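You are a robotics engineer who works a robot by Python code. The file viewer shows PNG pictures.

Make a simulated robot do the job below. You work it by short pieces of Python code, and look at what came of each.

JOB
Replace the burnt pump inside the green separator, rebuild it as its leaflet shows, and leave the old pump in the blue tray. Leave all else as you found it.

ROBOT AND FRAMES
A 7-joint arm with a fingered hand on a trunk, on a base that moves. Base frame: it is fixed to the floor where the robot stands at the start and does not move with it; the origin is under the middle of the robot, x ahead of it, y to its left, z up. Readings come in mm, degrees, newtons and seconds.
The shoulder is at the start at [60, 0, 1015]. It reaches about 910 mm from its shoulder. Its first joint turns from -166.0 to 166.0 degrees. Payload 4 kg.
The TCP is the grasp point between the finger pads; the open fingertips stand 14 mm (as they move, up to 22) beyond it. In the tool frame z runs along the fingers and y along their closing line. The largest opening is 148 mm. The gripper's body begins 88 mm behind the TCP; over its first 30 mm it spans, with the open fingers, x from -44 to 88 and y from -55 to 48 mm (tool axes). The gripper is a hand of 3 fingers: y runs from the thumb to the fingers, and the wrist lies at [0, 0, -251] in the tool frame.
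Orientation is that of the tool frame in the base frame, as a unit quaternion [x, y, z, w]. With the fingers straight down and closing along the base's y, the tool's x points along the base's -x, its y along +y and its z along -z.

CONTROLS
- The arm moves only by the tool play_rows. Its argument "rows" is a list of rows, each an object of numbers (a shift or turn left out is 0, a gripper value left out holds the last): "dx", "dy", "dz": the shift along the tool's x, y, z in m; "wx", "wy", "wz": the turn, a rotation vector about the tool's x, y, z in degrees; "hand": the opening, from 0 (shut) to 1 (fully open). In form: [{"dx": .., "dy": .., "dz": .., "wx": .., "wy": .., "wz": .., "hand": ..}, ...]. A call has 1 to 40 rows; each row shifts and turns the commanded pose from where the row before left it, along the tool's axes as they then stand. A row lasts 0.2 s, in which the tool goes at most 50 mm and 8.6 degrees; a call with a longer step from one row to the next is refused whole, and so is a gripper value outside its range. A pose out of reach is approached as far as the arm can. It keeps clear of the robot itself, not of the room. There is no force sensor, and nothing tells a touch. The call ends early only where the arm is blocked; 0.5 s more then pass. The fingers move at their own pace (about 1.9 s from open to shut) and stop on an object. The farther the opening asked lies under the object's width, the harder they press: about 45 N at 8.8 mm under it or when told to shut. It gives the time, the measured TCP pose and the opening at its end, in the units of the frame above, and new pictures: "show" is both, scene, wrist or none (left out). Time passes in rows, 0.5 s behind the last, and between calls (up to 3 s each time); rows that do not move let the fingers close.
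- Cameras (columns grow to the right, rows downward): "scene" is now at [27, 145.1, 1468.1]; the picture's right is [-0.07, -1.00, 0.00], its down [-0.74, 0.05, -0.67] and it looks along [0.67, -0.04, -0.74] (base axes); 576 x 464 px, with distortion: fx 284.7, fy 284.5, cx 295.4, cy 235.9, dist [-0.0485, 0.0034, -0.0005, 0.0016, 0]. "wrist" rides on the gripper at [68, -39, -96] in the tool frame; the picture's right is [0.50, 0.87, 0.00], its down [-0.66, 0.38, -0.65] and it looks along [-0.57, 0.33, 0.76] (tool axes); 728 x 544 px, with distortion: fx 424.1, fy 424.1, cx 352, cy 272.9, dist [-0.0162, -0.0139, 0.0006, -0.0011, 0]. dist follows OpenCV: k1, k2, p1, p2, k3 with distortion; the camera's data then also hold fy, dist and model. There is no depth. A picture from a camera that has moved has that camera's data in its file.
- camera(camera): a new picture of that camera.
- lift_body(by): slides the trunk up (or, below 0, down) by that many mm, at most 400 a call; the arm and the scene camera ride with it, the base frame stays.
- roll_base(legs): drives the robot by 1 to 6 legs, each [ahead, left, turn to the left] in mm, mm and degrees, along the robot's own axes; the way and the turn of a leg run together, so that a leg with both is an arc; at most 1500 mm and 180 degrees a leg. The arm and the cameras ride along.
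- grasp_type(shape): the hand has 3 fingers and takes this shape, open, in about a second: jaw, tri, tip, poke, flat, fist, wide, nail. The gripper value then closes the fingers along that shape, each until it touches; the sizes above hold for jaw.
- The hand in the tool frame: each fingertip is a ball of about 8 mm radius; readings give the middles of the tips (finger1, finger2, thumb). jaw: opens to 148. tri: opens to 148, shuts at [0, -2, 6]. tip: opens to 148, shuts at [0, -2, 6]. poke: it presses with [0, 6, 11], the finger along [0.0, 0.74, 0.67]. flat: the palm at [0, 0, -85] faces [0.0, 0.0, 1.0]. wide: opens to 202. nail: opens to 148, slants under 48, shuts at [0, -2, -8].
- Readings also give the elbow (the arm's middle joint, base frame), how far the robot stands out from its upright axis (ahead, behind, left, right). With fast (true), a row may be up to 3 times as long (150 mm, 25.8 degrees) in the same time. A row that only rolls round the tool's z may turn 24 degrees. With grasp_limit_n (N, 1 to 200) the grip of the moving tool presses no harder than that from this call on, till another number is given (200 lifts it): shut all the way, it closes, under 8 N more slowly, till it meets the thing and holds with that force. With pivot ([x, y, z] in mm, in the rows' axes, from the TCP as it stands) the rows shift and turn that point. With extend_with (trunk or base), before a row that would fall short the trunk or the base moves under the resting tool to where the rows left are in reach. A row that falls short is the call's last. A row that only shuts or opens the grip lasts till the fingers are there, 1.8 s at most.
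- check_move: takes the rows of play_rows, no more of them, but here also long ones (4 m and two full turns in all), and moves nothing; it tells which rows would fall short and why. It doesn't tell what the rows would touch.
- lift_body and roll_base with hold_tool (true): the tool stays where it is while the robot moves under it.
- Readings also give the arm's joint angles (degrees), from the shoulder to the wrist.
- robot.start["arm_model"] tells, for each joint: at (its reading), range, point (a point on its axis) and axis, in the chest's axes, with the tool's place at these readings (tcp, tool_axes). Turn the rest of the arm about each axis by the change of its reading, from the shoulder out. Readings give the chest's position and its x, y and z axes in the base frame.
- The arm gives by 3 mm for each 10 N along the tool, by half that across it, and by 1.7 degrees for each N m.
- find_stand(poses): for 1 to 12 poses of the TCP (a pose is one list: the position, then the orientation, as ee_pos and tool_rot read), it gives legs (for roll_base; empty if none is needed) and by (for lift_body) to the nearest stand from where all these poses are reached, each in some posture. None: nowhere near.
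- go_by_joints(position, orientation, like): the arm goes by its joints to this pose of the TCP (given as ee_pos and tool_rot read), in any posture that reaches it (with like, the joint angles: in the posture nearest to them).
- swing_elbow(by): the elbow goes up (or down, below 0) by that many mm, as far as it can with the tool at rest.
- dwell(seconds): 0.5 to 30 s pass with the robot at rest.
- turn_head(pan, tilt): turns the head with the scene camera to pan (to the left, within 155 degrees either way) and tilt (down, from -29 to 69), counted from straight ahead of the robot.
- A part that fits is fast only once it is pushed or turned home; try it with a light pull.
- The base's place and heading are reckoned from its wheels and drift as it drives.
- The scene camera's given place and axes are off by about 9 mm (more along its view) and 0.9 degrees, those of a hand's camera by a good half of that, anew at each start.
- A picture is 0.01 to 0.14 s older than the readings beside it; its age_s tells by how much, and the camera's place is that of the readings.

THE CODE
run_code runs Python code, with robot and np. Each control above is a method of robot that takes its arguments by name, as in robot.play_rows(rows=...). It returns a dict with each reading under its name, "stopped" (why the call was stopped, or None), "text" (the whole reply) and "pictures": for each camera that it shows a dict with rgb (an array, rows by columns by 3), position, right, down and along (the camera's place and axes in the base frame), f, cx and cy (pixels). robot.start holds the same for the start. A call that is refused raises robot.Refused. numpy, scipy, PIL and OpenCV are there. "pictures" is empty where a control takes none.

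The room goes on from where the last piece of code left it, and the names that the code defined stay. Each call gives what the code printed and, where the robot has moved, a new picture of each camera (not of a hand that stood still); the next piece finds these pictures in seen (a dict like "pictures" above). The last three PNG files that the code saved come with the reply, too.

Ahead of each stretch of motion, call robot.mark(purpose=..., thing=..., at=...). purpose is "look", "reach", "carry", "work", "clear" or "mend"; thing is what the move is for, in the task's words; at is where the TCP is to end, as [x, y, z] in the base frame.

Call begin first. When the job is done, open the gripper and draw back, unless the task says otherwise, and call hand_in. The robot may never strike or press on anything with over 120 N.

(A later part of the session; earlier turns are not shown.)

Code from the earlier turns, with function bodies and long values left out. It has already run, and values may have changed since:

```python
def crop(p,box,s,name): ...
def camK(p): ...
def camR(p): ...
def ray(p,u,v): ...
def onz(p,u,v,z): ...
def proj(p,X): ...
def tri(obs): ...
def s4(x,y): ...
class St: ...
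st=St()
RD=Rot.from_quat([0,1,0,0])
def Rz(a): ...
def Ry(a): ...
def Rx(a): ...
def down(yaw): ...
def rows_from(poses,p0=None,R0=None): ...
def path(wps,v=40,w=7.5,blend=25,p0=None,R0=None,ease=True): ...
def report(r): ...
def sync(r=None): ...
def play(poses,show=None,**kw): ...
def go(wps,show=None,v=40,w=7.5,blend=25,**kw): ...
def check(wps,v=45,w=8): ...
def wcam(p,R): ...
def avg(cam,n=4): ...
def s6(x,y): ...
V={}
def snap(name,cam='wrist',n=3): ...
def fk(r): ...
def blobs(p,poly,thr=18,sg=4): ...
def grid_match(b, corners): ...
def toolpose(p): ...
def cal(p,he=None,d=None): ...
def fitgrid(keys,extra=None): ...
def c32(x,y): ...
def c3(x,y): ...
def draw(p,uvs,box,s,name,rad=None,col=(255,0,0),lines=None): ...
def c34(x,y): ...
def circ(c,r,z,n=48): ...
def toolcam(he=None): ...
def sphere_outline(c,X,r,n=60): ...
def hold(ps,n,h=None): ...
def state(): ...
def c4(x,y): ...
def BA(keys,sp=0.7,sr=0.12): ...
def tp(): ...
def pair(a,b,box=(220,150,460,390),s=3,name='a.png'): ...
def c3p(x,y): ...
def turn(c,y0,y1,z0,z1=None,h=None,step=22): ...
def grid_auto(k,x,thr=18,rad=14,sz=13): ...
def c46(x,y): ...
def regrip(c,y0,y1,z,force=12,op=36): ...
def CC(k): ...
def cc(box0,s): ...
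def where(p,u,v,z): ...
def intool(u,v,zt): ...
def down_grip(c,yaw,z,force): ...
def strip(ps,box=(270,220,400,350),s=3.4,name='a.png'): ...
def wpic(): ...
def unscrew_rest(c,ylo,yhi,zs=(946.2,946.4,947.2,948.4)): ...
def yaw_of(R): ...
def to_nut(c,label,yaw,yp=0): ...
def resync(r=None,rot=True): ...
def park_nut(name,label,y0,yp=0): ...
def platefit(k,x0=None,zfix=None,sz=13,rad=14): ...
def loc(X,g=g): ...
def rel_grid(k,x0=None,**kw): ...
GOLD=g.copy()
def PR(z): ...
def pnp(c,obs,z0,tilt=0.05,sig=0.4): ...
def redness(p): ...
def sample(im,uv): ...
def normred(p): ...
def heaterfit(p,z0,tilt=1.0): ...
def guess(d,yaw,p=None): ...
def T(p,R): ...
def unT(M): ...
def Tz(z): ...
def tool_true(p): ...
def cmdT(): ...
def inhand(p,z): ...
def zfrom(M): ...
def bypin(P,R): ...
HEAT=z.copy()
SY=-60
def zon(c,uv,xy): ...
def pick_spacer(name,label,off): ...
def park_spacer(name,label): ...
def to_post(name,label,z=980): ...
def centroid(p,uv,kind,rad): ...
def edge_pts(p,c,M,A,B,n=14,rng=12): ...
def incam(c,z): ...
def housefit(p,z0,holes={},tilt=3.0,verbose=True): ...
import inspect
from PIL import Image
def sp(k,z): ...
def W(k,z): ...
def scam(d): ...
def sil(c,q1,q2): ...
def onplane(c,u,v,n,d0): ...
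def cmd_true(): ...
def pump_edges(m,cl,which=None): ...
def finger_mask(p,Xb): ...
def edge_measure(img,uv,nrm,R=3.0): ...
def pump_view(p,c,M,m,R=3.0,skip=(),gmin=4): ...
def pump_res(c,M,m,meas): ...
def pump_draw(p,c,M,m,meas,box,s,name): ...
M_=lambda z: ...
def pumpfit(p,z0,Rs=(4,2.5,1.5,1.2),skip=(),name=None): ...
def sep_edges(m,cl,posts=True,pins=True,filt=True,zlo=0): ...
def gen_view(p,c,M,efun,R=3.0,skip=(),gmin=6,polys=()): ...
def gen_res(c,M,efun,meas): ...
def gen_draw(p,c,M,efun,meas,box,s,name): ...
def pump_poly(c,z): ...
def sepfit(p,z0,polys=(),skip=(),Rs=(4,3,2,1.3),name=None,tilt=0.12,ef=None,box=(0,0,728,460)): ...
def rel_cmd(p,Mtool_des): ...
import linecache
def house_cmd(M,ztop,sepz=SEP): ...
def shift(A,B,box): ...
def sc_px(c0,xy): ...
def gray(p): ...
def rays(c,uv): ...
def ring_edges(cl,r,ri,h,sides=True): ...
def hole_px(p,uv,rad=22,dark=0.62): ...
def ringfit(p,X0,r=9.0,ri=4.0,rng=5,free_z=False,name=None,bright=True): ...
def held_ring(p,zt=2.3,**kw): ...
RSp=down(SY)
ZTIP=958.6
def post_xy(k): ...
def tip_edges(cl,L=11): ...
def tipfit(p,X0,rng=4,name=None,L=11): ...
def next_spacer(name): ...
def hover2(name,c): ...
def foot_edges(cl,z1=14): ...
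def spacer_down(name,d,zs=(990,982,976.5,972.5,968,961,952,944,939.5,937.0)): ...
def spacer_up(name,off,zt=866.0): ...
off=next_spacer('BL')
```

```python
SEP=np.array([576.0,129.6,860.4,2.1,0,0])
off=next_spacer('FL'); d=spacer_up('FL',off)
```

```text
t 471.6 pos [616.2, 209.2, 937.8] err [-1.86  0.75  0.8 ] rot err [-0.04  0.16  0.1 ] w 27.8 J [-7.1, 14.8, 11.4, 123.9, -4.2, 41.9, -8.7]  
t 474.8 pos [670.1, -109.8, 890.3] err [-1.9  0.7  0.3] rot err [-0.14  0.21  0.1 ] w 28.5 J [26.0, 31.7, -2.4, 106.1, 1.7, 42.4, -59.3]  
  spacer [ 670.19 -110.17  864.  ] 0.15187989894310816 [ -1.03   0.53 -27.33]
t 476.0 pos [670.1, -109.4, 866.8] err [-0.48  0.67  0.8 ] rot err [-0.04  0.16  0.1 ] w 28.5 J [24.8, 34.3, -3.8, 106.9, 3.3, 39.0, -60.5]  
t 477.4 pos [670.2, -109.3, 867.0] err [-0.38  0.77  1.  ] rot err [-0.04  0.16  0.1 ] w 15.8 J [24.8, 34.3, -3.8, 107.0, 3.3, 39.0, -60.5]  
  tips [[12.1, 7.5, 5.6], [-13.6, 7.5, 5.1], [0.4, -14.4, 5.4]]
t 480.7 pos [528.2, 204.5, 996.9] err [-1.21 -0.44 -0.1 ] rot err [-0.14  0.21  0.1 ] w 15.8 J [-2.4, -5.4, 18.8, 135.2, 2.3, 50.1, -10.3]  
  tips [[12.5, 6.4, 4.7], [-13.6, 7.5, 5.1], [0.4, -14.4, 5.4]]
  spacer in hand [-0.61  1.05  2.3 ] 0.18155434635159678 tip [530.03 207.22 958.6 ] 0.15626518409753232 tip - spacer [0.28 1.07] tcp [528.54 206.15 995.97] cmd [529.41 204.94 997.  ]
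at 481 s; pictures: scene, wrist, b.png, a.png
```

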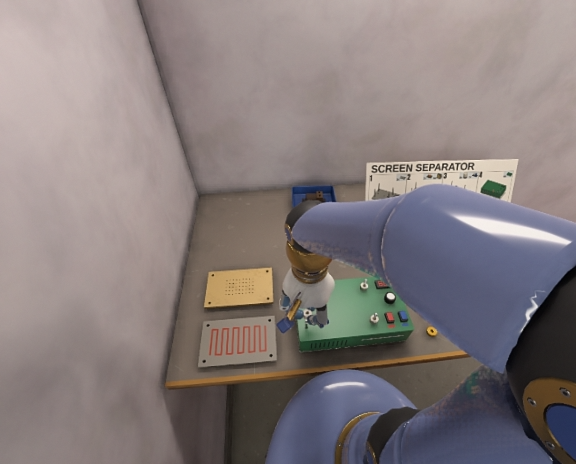

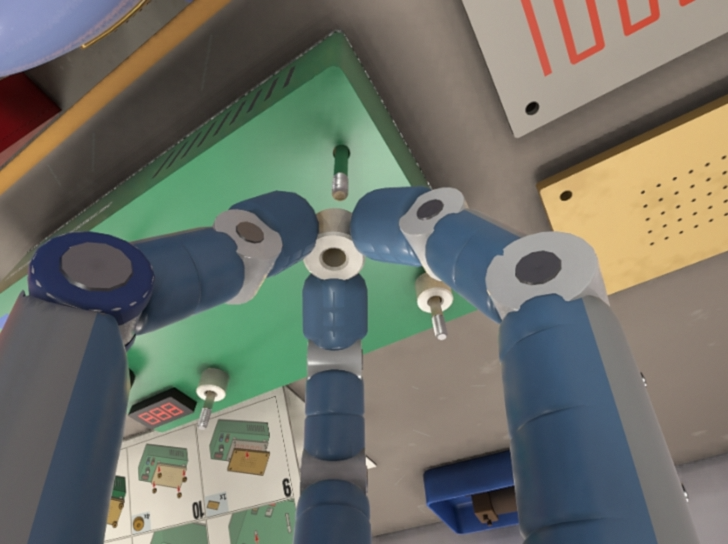

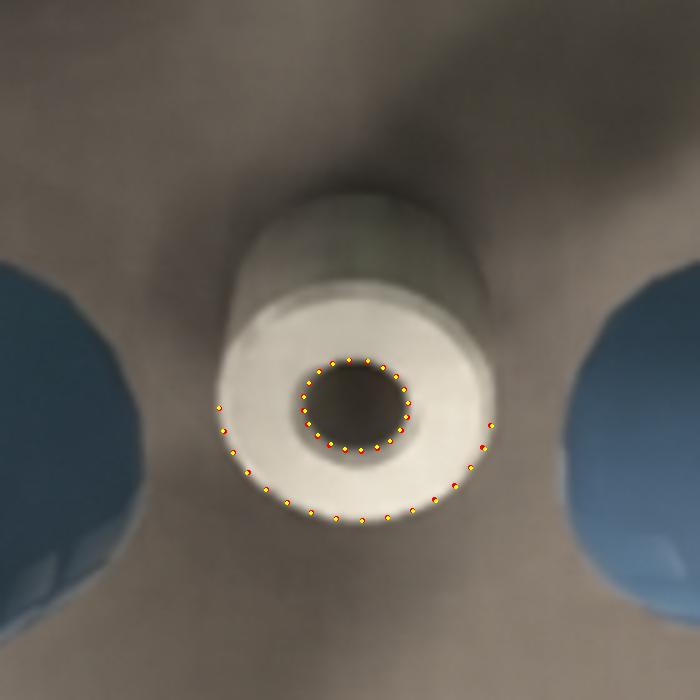

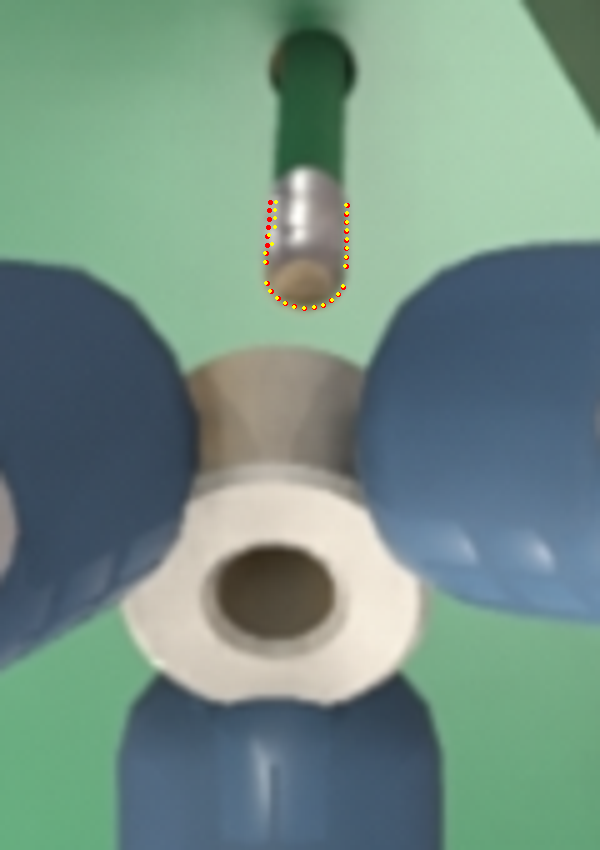

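```python
spacer_down('FL',np.array([0.0,1.0]))
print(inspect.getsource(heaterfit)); print(HEAT,GOLD)
for k in ['ht%d'%i for i in range(10)]+['m%d'%i for i in range(9)]+['pl%d'%i for i in range(9)]:
    print(k,toolpose(V[k])[0],(toolpose(V[k])[1]*RD.inv()).as_rotvec(degrees=True),V[k]['tips'])
hist=[(k,v) for k,v in linecache.cache.items() if len(v)>2 and any(("snap('m" in l or "snap('pl" in l) for l in v[2]) and k.startswith('code')]
for k,v in hist[:-1]: print('-----',k); print(''.join(v[2])[:900])
```

```text
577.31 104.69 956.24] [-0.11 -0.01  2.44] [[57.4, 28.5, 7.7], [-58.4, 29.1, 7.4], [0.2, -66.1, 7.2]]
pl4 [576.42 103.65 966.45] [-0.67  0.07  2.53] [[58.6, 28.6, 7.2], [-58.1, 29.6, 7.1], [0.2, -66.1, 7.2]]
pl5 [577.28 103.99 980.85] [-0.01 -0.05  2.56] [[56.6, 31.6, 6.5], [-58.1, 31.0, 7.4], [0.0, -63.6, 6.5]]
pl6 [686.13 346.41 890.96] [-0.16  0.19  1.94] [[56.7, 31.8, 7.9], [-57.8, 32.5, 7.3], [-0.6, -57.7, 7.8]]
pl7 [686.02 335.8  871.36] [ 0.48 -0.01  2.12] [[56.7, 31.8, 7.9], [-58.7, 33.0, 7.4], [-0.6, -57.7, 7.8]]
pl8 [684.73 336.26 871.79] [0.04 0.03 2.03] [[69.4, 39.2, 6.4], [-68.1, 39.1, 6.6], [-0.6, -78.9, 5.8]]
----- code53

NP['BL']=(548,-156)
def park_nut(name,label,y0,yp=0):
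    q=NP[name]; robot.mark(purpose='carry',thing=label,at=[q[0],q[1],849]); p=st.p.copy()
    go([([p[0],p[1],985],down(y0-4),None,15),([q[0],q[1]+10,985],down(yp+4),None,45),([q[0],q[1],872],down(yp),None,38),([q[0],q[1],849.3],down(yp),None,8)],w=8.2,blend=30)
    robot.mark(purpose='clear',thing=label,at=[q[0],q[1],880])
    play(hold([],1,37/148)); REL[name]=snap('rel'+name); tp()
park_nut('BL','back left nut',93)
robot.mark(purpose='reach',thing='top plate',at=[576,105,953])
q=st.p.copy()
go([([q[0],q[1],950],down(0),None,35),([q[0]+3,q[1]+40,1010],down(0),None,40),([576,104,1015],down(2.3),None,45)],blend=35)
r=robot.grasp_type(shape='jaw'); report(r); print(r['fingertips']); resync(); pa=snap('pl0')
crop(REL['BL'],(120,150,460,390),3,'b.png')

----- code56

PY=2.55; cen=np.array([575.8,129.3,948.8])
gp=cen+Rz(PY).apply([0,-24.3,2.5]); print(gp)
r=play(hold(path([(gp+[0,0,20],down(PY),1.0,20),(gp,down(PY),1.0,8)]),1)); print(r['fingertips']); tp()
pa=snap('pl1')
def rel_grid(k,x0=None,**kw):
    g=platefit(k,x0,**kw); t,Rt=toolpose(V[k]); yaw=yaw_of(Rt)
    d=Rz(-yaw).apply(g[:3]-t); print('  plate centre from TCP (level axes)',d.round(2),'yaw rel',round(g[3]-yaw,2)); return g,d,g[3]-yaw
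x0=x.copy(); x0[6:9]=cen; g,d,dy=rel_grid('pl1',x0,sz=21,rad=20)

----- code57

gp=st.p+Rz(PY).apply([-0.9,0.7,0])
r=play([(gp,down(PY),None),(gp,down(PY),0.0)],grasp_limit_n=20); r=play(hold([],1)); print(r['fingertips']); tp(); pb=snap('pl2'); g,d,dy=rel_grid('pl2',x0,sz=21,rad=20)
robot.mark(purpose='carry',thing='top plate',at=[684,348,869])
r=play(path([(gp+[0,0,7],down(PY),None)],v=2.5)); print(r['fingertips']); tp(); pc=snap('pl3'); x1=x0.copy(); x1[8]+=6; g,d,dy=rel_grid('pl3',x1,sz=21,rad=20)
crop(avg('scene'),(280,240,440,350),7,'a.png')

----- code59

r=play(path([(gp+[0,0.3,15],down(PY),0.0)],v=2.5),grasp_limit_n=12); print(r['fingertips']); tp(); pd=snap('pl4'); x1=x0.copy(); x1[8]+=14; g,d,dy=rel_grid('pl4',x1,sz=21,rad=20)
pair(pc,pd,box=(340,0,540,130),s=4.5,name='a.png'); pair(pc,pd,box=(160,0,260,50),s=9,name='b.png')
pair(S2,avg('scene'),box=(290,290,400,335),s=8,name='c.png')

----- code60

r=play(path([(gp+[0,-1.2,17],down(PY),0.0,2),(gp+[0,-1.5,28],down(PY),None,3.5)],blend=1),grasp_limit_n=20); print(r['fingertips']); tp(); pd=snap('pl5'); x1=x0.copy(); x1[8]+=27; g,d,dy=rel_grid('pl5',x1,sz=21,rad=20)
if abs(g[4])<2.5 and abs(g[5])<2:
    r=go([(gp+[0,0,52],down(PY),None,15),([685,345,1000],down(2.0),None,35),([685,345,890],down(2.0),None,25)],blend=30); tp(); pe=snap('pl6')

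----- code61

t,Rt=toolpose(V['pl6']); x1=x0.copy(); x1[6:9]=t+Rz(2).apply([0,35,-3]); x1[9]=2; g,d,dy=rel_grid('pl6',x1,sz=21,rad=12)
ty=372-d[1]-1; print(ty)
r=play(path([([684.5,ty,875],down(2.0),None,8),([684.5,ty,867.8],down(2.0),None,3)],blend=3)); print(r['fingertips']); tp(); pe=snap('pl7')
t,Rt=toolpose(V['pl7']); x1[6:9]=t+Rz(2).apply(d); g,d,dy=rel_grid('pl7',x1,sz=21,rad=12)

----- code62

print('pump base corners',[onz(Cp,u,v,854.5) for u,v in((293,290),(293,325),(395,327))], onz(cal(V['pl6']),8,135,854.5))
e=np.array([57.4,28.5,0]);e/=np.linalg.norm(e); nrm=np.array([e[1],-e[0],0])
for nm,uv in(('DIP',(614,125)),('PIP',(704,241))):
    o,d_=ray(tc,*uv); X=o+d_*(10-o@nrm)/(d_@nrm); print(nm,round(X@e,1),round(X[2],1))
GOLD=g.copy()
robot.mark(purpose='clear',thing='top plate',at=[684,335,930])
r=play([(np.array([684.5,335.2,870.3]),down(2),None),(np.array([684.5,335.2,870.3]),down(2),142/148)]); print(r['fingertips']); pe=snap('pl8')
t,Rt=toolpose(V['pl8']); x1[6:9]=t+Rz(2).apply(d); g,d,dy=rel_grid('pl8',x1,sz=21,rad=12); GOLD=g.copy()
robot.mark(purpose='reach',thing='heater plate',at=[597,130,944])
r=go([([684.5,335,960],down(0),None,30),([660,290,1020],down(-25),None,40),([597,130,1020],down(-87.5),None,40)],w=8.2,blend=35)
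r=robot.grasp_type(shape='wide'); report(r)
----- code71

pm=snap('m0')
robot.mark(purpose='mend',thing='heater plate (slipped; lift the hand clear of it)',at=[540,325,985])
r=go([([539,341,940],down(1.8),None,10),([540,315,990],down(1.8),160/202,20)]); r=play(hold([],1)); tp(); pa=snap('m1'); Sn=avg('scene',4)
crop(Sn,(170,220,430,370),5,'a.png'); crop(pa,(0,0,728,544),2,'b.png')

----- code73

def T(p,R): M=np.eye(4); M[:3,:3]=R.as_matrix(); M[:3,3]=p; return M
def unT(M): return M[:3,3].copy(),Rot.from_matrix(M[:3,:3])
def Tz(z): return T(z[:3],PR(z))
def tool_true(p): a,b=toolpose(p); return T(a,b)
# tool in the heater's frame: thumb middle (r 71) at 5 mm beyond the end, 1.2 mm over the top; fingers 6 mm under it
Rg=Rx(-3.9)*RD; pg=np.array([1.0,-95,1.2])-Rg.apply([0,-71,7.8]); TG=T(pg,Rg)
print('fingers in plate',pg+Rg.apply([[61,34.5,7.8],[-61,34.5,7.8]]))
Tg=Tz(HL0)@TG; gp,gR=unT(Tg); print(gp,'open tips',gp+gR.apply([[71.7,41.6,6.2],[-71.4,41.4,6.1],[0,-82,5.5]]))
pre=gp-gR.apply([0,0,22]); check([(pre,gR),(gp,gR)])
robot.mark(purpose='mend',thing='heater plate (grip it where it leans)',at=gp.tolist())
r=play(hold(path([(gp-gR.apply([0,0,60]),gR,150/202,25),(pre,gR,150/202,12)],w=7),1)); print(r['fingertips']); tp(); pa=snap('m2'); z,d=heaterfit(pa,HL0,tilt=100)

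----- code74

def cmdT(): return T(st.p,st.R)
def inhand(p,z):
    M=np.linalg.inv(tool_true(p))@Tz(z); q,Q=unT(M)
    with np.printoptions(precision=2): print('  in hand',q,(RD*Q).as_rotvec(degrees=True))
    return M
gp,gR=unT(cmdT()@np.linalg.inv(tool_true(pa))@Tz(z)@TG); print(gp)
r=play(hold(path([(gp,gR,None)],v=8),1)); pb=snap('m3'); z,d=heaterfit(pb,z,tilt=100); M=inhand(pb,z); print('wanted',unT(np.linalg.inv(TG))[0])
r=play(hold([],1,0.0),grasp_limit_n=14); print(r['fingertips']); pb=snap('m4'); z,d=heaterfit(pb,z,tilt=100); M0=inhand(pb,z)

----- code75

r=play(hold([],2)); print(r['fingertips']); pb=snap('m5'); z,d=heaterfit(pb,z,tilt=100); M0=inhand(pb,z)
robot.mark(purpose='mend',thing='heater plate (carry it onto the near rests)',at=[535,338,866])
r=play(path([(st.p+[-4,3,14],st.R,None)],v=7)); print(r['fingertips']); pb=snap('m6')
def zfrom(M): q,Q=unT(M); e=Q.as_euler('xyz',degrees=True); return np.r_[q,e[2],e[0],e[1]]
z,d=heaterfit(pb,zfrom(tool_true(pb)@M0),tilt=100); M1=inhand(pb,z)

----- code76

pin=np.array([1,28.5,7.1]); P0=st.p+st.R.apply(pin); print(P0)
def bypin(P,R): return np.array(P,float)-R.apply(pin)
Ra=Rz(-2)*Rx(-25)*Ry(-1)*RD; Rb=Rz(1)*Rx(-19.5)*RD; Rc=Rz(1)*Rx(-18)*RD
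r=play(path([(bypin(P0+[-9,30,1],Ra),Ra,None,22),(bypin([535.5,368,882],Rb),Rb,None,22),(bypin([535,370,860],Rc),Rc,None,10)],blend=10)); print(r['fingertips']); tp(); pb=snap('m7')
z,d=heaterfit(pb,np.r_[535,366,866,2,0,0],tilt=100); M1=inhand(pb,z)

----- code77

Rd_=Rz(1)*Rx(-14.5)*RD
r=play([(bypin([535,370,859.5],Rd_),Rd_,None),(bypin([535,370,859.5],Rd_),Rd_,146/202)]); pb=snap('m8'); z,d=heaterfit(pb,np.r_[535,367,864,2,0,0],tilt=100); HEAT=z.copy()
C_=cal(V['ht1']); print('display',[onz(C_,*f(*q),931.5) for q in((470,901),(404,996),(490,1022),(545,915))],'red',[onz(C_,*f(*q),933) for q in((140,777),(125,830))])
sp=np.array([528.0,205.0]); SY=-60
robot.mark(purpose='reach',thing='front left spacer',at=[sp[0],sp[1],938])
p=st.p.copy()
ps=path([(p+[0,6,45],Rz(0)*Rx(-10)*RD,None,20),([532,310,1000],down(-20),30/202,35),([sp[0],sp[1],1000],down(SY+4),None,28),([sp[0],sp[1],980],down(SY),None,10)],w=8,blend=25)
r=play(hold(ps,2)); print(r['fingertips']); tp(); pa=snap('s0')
at 483 s; pictures: scene, wrist, a.png
```

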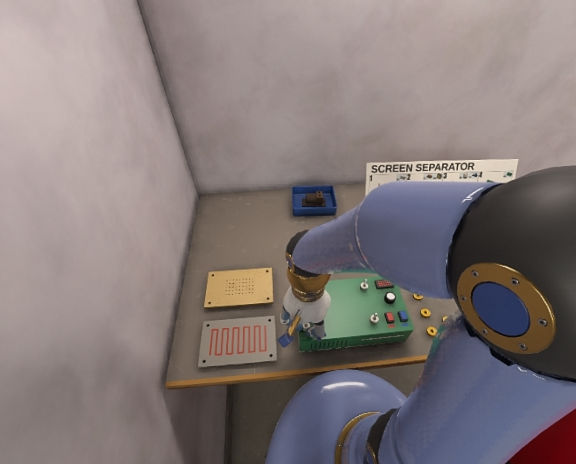

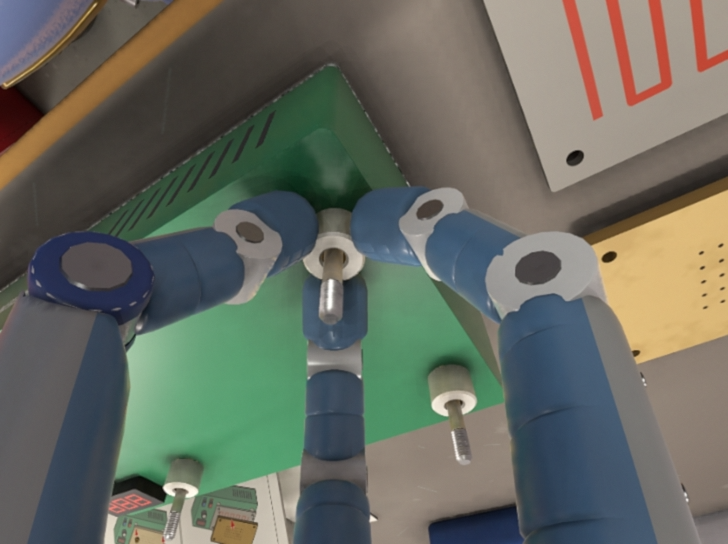

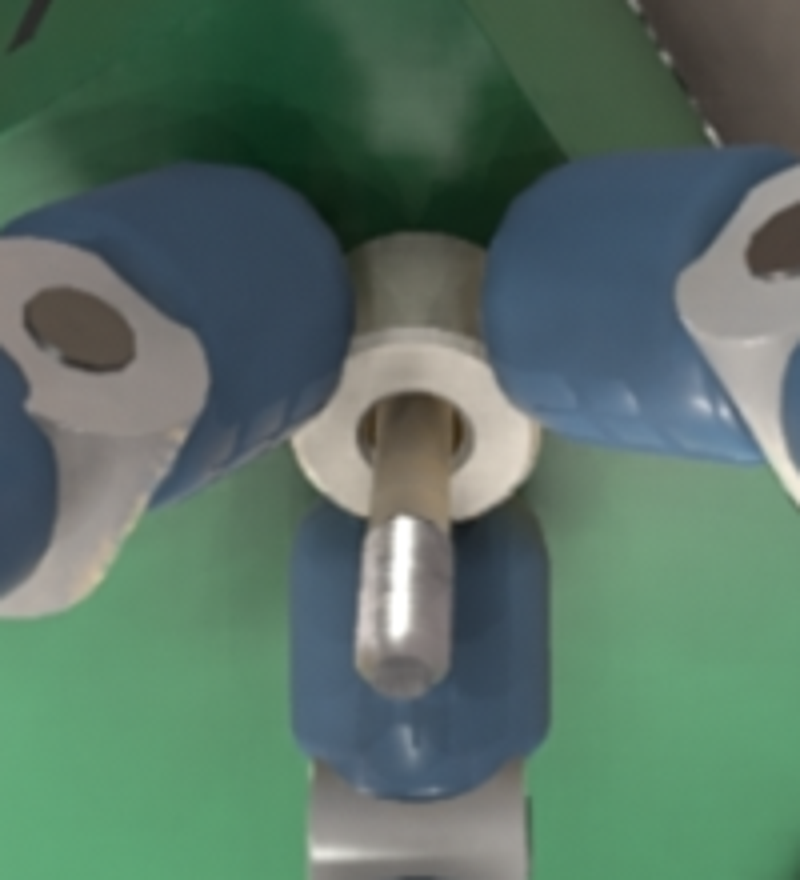

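```python
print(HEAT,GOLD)
for k in ['ht%d'%i for i in range(10)]+['m%d'%i for i in range(9)]+['pl%d'%i for i in range(3)]:
    print(k,toolpose(V[k])[0].round(1),(toolpose(V[k])[1]*RD.inv()).as_rotvec(degrees=True).round(1),V[k]['tips'])
hist=[(k,v) for k,v in linecache.cache.items() if len(v)>2 and any(("snap('ht" in l) for l in v[2]) and k.startswith('code')]
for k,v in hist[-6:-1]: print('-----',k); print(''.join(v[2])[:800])
im=Image.new('RGB',(1456,1632))
for i,k in enumerate(['ht6','ht8','ht9','m5','m7','pl6']): im.paste(Image.fromarray(V[k]['rgb']),((i%2)*728,(i//2)*544))
im.save('a.png')
```

```text
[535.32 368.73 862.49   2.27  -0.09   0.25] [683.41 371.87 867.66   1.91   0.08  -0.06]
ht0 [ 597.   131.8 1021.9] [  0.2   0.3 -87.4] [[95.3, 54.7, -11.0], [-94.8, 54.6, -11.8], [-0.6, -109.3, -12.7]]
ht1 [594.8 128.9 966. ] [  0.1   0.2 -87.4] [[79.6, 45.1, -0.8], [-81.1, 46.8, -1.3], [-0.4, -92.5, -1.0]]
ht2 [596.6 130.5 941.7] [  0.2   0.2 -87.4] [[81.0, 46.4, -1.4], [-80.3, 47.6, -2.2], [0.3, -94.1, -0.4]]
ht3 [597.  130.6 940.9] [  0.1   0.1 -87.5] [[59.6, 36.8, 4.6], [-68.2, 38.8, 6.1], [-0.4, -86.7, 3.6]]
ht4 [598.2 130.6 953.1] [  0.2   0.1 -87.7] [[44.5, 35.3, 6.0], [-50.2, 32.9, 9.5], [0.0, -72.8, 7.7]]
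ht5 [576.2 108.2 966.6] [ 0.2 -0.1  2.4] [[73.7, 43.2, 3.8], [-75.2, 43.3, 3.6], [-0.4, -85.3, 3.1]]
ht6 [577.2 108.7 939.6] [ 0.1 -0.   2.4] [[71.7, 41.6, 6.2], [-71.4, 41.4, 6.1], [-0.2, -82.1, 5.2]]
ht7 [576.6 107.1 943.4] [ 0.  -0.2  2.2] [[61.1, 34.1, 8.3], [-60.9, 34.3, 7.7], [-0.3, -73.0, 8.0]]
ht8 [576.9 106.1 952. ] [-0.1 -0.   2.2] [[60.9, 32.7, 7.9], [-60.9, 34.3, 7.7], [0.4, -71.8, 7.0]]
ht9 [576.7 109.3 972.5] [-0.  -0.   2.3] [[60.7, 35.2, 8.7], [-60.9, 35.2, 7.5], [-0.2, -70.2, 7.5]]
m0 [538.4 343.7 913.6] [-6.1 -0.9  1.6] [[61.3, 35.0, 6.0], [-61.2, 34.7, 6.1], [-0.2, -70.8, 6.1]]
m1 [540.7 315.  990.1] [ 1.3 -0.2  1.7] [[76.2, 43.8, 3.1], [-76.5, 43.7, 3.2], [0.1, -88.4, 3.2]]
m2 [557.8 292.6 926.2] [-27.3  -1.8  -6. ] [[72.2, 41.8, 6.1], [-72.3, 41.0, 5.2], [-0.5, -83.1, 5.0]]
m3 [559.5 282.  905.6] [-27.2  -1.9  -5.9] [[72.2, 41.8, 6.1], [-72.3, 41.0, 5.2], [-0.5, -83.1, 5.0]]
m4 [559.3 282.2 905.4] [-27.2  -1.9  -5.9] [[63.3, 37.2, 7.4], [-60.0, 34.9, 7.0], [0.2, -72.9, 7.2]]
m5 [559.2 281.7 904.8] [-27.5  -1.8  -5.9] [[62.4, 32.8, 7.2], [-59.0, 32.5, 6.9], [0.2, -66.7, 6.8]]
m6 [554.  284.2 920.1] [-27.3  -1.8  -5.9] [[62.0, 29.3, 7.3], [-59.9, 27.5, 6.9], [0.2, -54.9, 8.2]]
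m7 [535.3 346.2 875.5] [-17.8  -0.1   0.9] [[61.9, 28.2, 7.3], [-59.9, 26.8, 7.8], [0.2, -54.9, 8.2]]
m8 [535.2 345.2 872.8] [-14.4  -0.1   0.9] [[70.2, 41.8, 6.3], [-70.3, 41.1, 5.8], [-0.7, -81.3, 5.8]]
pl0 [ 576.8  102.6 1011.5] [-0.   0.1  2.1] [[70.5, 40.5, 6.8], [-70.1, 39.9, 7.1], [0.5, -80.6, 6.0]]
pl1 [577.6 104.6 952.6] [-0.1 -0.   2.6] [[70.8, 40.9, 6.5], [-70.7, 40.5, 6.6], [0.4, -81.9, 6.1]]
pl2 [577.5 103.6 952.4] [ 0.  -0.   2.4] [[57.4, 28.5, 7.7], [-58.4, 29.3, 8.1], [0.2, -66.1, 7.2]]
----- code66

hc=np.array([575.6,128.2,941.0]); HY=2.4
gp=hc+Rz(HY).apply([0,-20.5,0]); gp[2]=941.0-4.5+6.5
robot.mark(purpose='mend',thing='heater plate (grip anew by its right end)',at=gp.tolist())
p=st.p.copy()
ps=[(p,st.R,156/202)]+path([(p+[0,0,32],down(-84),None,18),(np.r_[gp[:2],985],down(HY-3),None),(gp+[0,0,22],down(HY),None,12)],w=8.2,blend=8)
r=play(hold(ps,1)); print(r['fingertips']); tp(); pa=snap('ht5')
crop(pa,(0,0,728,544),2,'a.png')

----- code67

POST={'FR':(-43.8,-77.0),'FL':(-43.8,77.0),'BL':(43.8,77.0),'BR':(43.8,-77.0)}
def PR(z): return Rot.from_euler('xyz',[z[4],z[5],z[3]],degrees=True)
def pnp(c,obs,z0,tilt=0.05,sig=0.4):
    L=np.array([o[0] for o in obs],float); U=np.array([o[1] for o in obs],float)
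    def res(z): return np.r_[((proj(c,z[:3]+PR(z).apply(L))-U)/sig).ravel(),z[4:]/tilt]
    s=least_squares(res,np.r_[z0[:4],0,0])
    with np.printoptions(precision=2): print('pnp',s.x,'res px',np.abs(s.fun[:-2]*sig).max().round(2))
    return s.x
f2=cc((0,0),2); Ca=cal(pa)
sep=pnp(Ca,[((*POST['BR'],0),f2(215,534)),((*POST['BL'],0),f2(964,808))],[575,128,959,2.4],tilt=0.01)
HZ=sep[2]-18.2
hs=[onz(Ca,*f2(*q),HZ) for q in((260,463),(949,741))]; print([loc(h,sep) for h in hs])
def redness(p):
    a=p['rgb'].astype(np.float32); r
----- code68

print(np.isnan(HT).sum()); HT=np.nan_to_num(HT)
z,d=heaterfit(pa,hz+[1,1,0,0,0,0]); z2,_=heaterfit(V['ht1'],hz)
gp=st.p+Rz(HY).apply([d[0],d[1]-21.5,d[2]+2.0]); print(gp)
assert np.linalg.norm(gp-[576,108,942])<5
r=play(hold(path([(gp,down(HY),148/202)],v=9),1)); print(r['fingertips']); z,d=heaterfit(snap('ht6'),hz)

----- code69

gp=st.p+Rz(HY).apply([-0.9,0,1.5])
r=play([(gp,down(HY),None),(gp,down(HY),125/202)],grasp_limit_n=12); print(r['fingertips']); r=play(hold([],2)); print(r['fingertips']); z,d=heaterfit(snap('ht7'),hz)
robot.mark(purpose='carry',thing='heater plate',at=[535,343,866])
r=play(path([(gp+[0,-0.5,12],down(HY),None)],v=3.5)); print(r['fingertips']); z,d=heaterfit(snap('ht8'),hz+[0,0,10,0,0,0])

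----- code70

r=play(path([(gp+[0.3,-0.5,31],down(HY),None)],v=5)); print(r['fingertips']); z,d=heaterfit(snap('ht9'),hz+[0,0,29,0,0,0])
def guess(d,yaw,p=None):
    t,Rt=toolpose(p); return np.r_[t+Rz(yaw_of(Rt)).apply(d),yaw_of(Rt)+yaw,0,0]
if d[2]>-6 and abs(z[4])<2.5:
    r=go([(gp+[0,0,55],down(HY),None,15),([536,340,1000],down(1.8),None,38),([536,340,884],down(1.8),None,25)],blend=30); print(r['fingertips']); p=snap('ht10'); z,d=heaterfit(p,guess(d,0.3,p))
at 483 s; pictures: a.png
```

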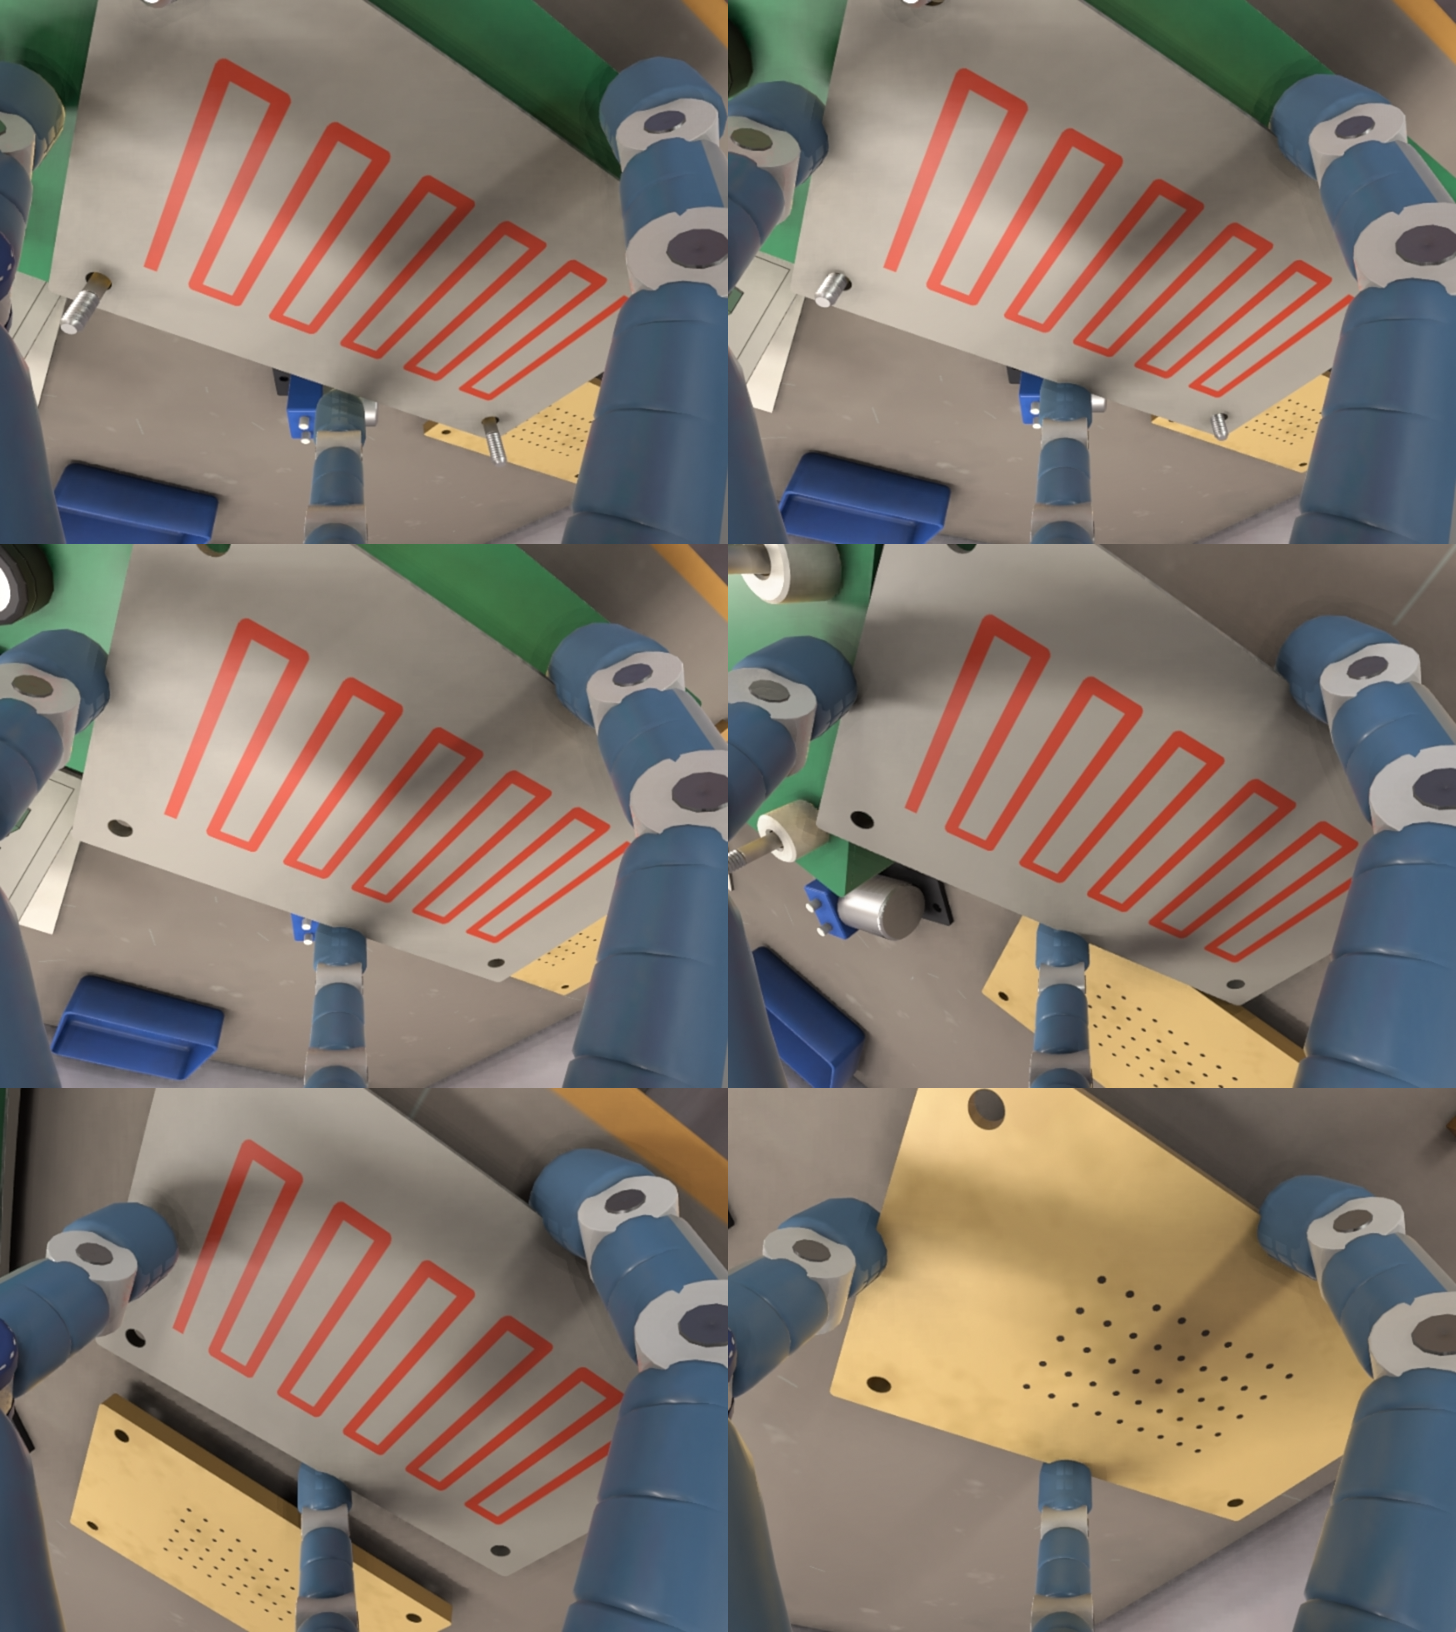

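```python
P0=st.p.copy(); robot.mark(purpose='clear',thing='spacer',at=[P0[0],P0[1],985])
play(hold([],1,29/202))
HY=2.3; gp=np.r_[HEAT[:2]+Rz(HY).apply([0,-21.5,0])[:2],866.8]
robot.mark(purpose='reach',thing='heater plate',at=gp.tolist())
wps=[([P0[0],P0[1],988],down(SY+6),None,22),([533,300,992],down(-22),150/202,22),([gp[0],gp[1],965],down(HY-4),None,22),([gp[0],gp[1],895],down(HY),None,18)]
check(wps)
r=play(path(wps,w=7,blend=22)); print(r['fingertips'])
p=snap('hh0',n=4); z,d=heaterfit(p,HEAT); print(toolpose(p)[0]); zh0=z.copy()
S_=avg('scene',4); crop(S_,(180,250,430,385),5.5,'a.png')
```

```text
t 484.4 pos [528.8, 207.0, 936.3] err [-0.61  1.06 -0.7 ] rot err [-0.04  0.16  0.1 ] w 29.8 J [-3.2, 3.1, 19.5, 139.9, -1.6, 37.3, -6.1]  
every row is in reach
fingertips at the last pose, as now bent (base frame): [[514.0, 357.0, 890.0], [552.0, 358.0, 890.0], [534.0, 325.0, 889.0]]
t 488.0 pos [532.1, 347.1, 896.2] err [-4.08 -0.14  1.2 ] rot err [0.11 0.23 0.22] w 146.8 J [-18.8, 22.1, 27.6, 126.1, -16.9, 35.5, -33.6]  
[[72.5, 42.3, 4.9], [-70.9, 42.8, 5.7], [0.3, -82.1, 4.0]]
heater [536.1  367.85 864.26   2.37  -0.04  -0.  ] rms 0.01 from TCP [  3.22  20.64 -31.88] yaw rel -0.01
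[533.73 347.09 896.14]
at 488 s; pictures: scene, wrist, a.png
```

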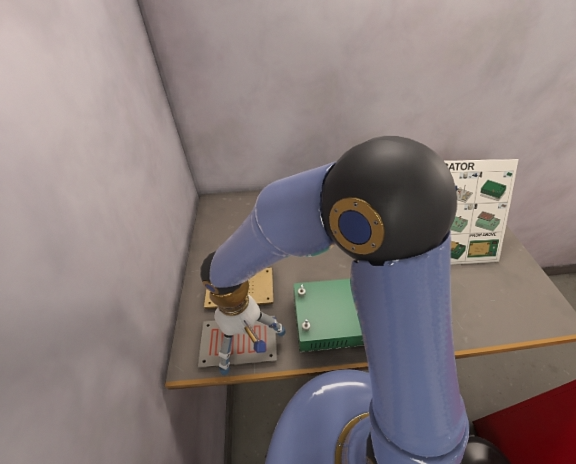

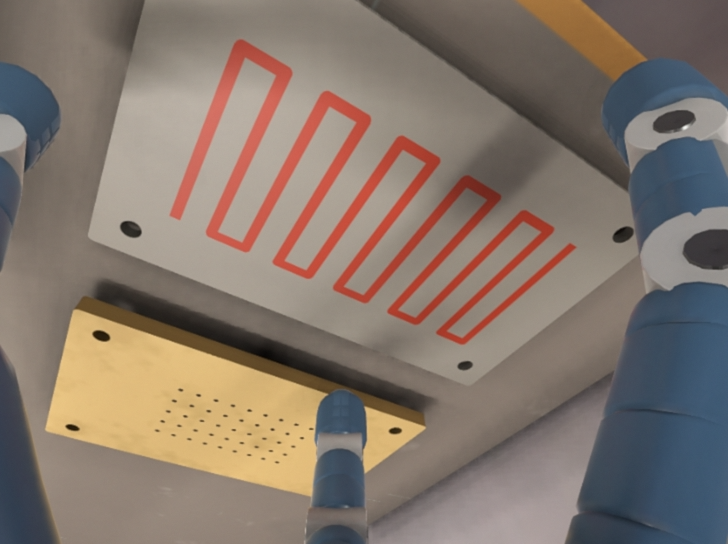

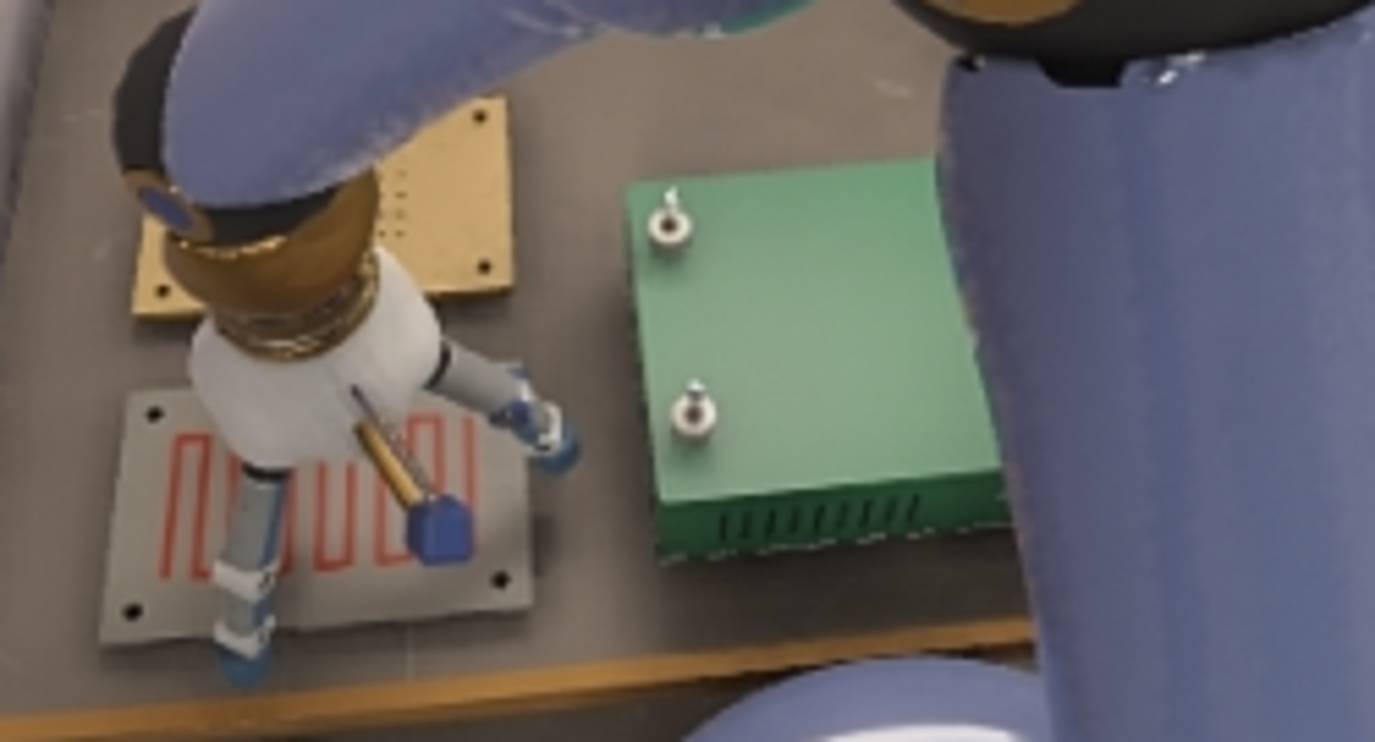

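```python
gp=np.array([536.6,346.7,867.0])
r=play(hold(path([(gp+[0,0,9],down(HY),148/202,10),(gp,down(HY),None,5)],blend=2),1)); print(r['fingertips'])
p=snap('hh1',n=4); z,d=heaterfit(p,zh0); print(toolpose(p)[0]); zh1=z.copy(); M=inhand(p,z)
```

```text
t 489.3 pos [534.2, 347.2, 867.7] err [-2.4  0.5  0.7] rot err [ 0.11  0.35 -0.01] w 148.2 J [-21.2, 26.0, 24.9, 126.8, -20.4, 31.1, -30.7]  
[[71.5, 41.7, 6.6], [-70.9, 41.0, 6.4], [-0.7, -83.2, 6.3]]
heater [535.64 367.68 863.34   2.39  -0.04   0.06] rms 0.012 from TCP [ 2.87 21.7  -3.64] yaw rel 0.02
[533.67 345.88 866.98]
  in hand [-2.9  21.7   3.64] [-0.11 -0.33  0.02]
at 489 s; pictures: scene, wrist
```

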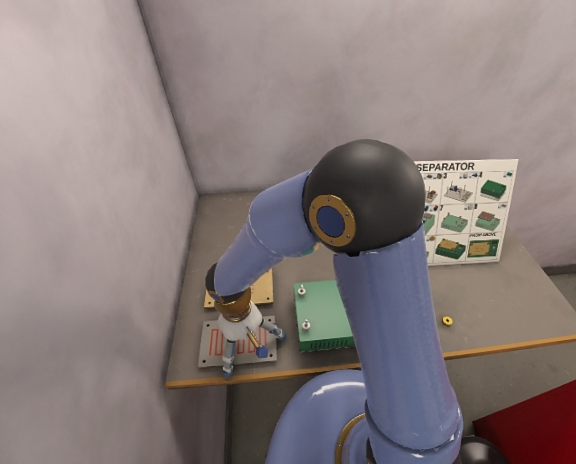

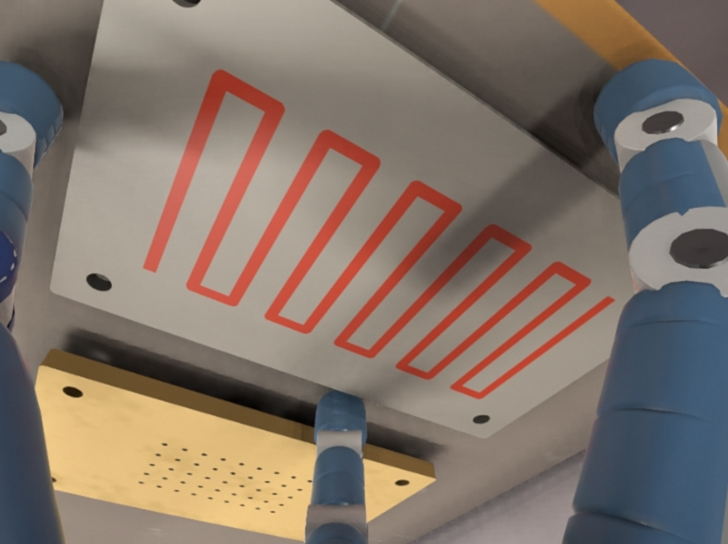

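```python
gp=st.p+[2.6,0.1,-1.0]
r=play([(gp,down(HY),None),(gp,down(HY),0.0)],grasp_limit_n=16); print(r['fingertips'])
p=snap('hh2',n=2); z,d=heaterfit(p,zh1,tilt=100); M=inhand(p,z)
robot.mark(purpose='carry',thing='heater plate',at=[577,95,944])
r=play([(gp+[0,-y,zz],down(HY),None) for y,zz in((0.5,0),(1,0.5),(1.5,2),(2,5),(2.5,9),(3,12))]); print(r['fingertips'])
p=snap('hh3',n=3); z,d=heaterfit(p,zfrom(tool_true(p)@M@T([0,3,0],Rz(0))),tilt=100); M=inhand(p,z)
```

```text
t 490.8 pos [536.4, 345.1, 865.9] err [-2.8 -1.7 -0.1] rot err [ 0.11  0.35 -0.01] w 132.7 J [-21.0, 26.4, 24.7, 126.4, -20.6, 31.1, -31.0]  
[[62.1, 34.9, 6.7], [-61.4, 33.1, 6.8], [-0.6, -73.3, 6.6]]
heater [535.99 369.21 863.51   2.39  -0.     0.04] rms 0.012 from TCP [-0.28 23.24 -2.48] yaw rel 0.06
  in hand [ 0.26 23.23  2.52] [-0.11 -0.29  0.06]
t 492.6 pos [536.6, 343.4, 879.0] err [-2.6 -0.4  1. ] rot err [-0.    0.23 -0.01] w 127.3 J [-19.7, 24.5, 26.0, 126.4, -19.1, 33.0, -32.5]  
[[62.1, 34.9, 6.7], [-59.4, 34.6, 7.5], [0.1, -66.4, 7.9]]
heater [535.45 375.26 874.98   2.59   0.23  -0.04] rms 0.014 from TCP [-0.67 31.14 -2.93] yaw rel 0.26
  in hand [ 0.66 31.14  2.92] [ 0.26 -0.27  0.26]
at 493 s; pictures: scene, wrist
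```

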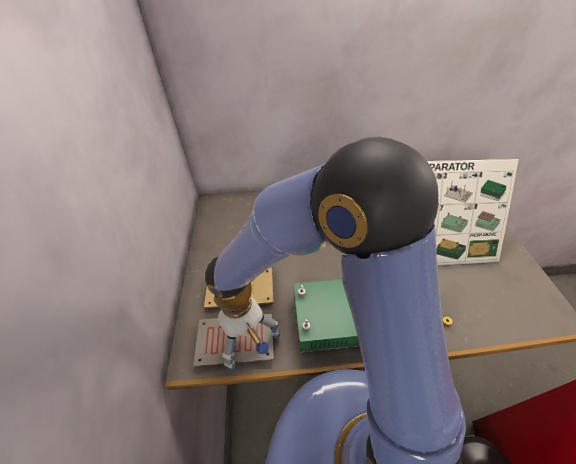

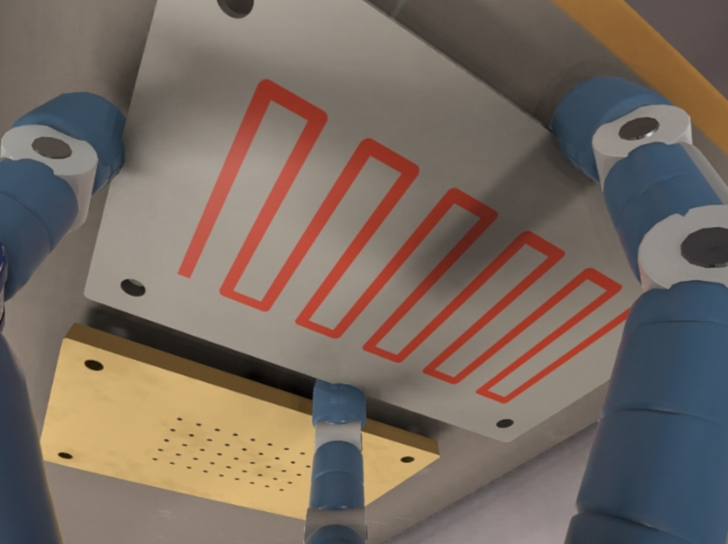

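```python
P0=st.p.copy()
r=play([(P0+[0,-y,zz],down(HY),None) for y,zz in((1,1),(2,3),(3,5),(4,7),(4.5,9),(5,11),(5.5,13))]); print(r['fingertips'])
p=snap('hh4',n=3); z,d=heaterfit(p,zfrom(tool_true(p)@M@T([0,4,0],Rz(0))),tilt=100); M=inhand(p,z)
```

```text
t 494.5 pos [537.6, 338.9, 891.3] err [-1.6  0.6  0.3] rot err [-0.    0.23 -0.01] w 128.1 J [-17.8, 22.4, 27.2, 126.7, -17.5, 34.6, -34.6]  
[[62.8, 36.5, 6.6], [-60.6, 35.0, 6.7], [0.1, -66.4, 7.9]]
heater [536.08 371.44 887.24   2.43   0.28   0.09] rms 0.014 from TCP [-0.5  31.85 -2.91] yaw rel 0.07
  in hand [ 0.49 31.85  2.94] [ 0.23 -0.23  0.07]
at 494 s; pictures: scene, wrist
```

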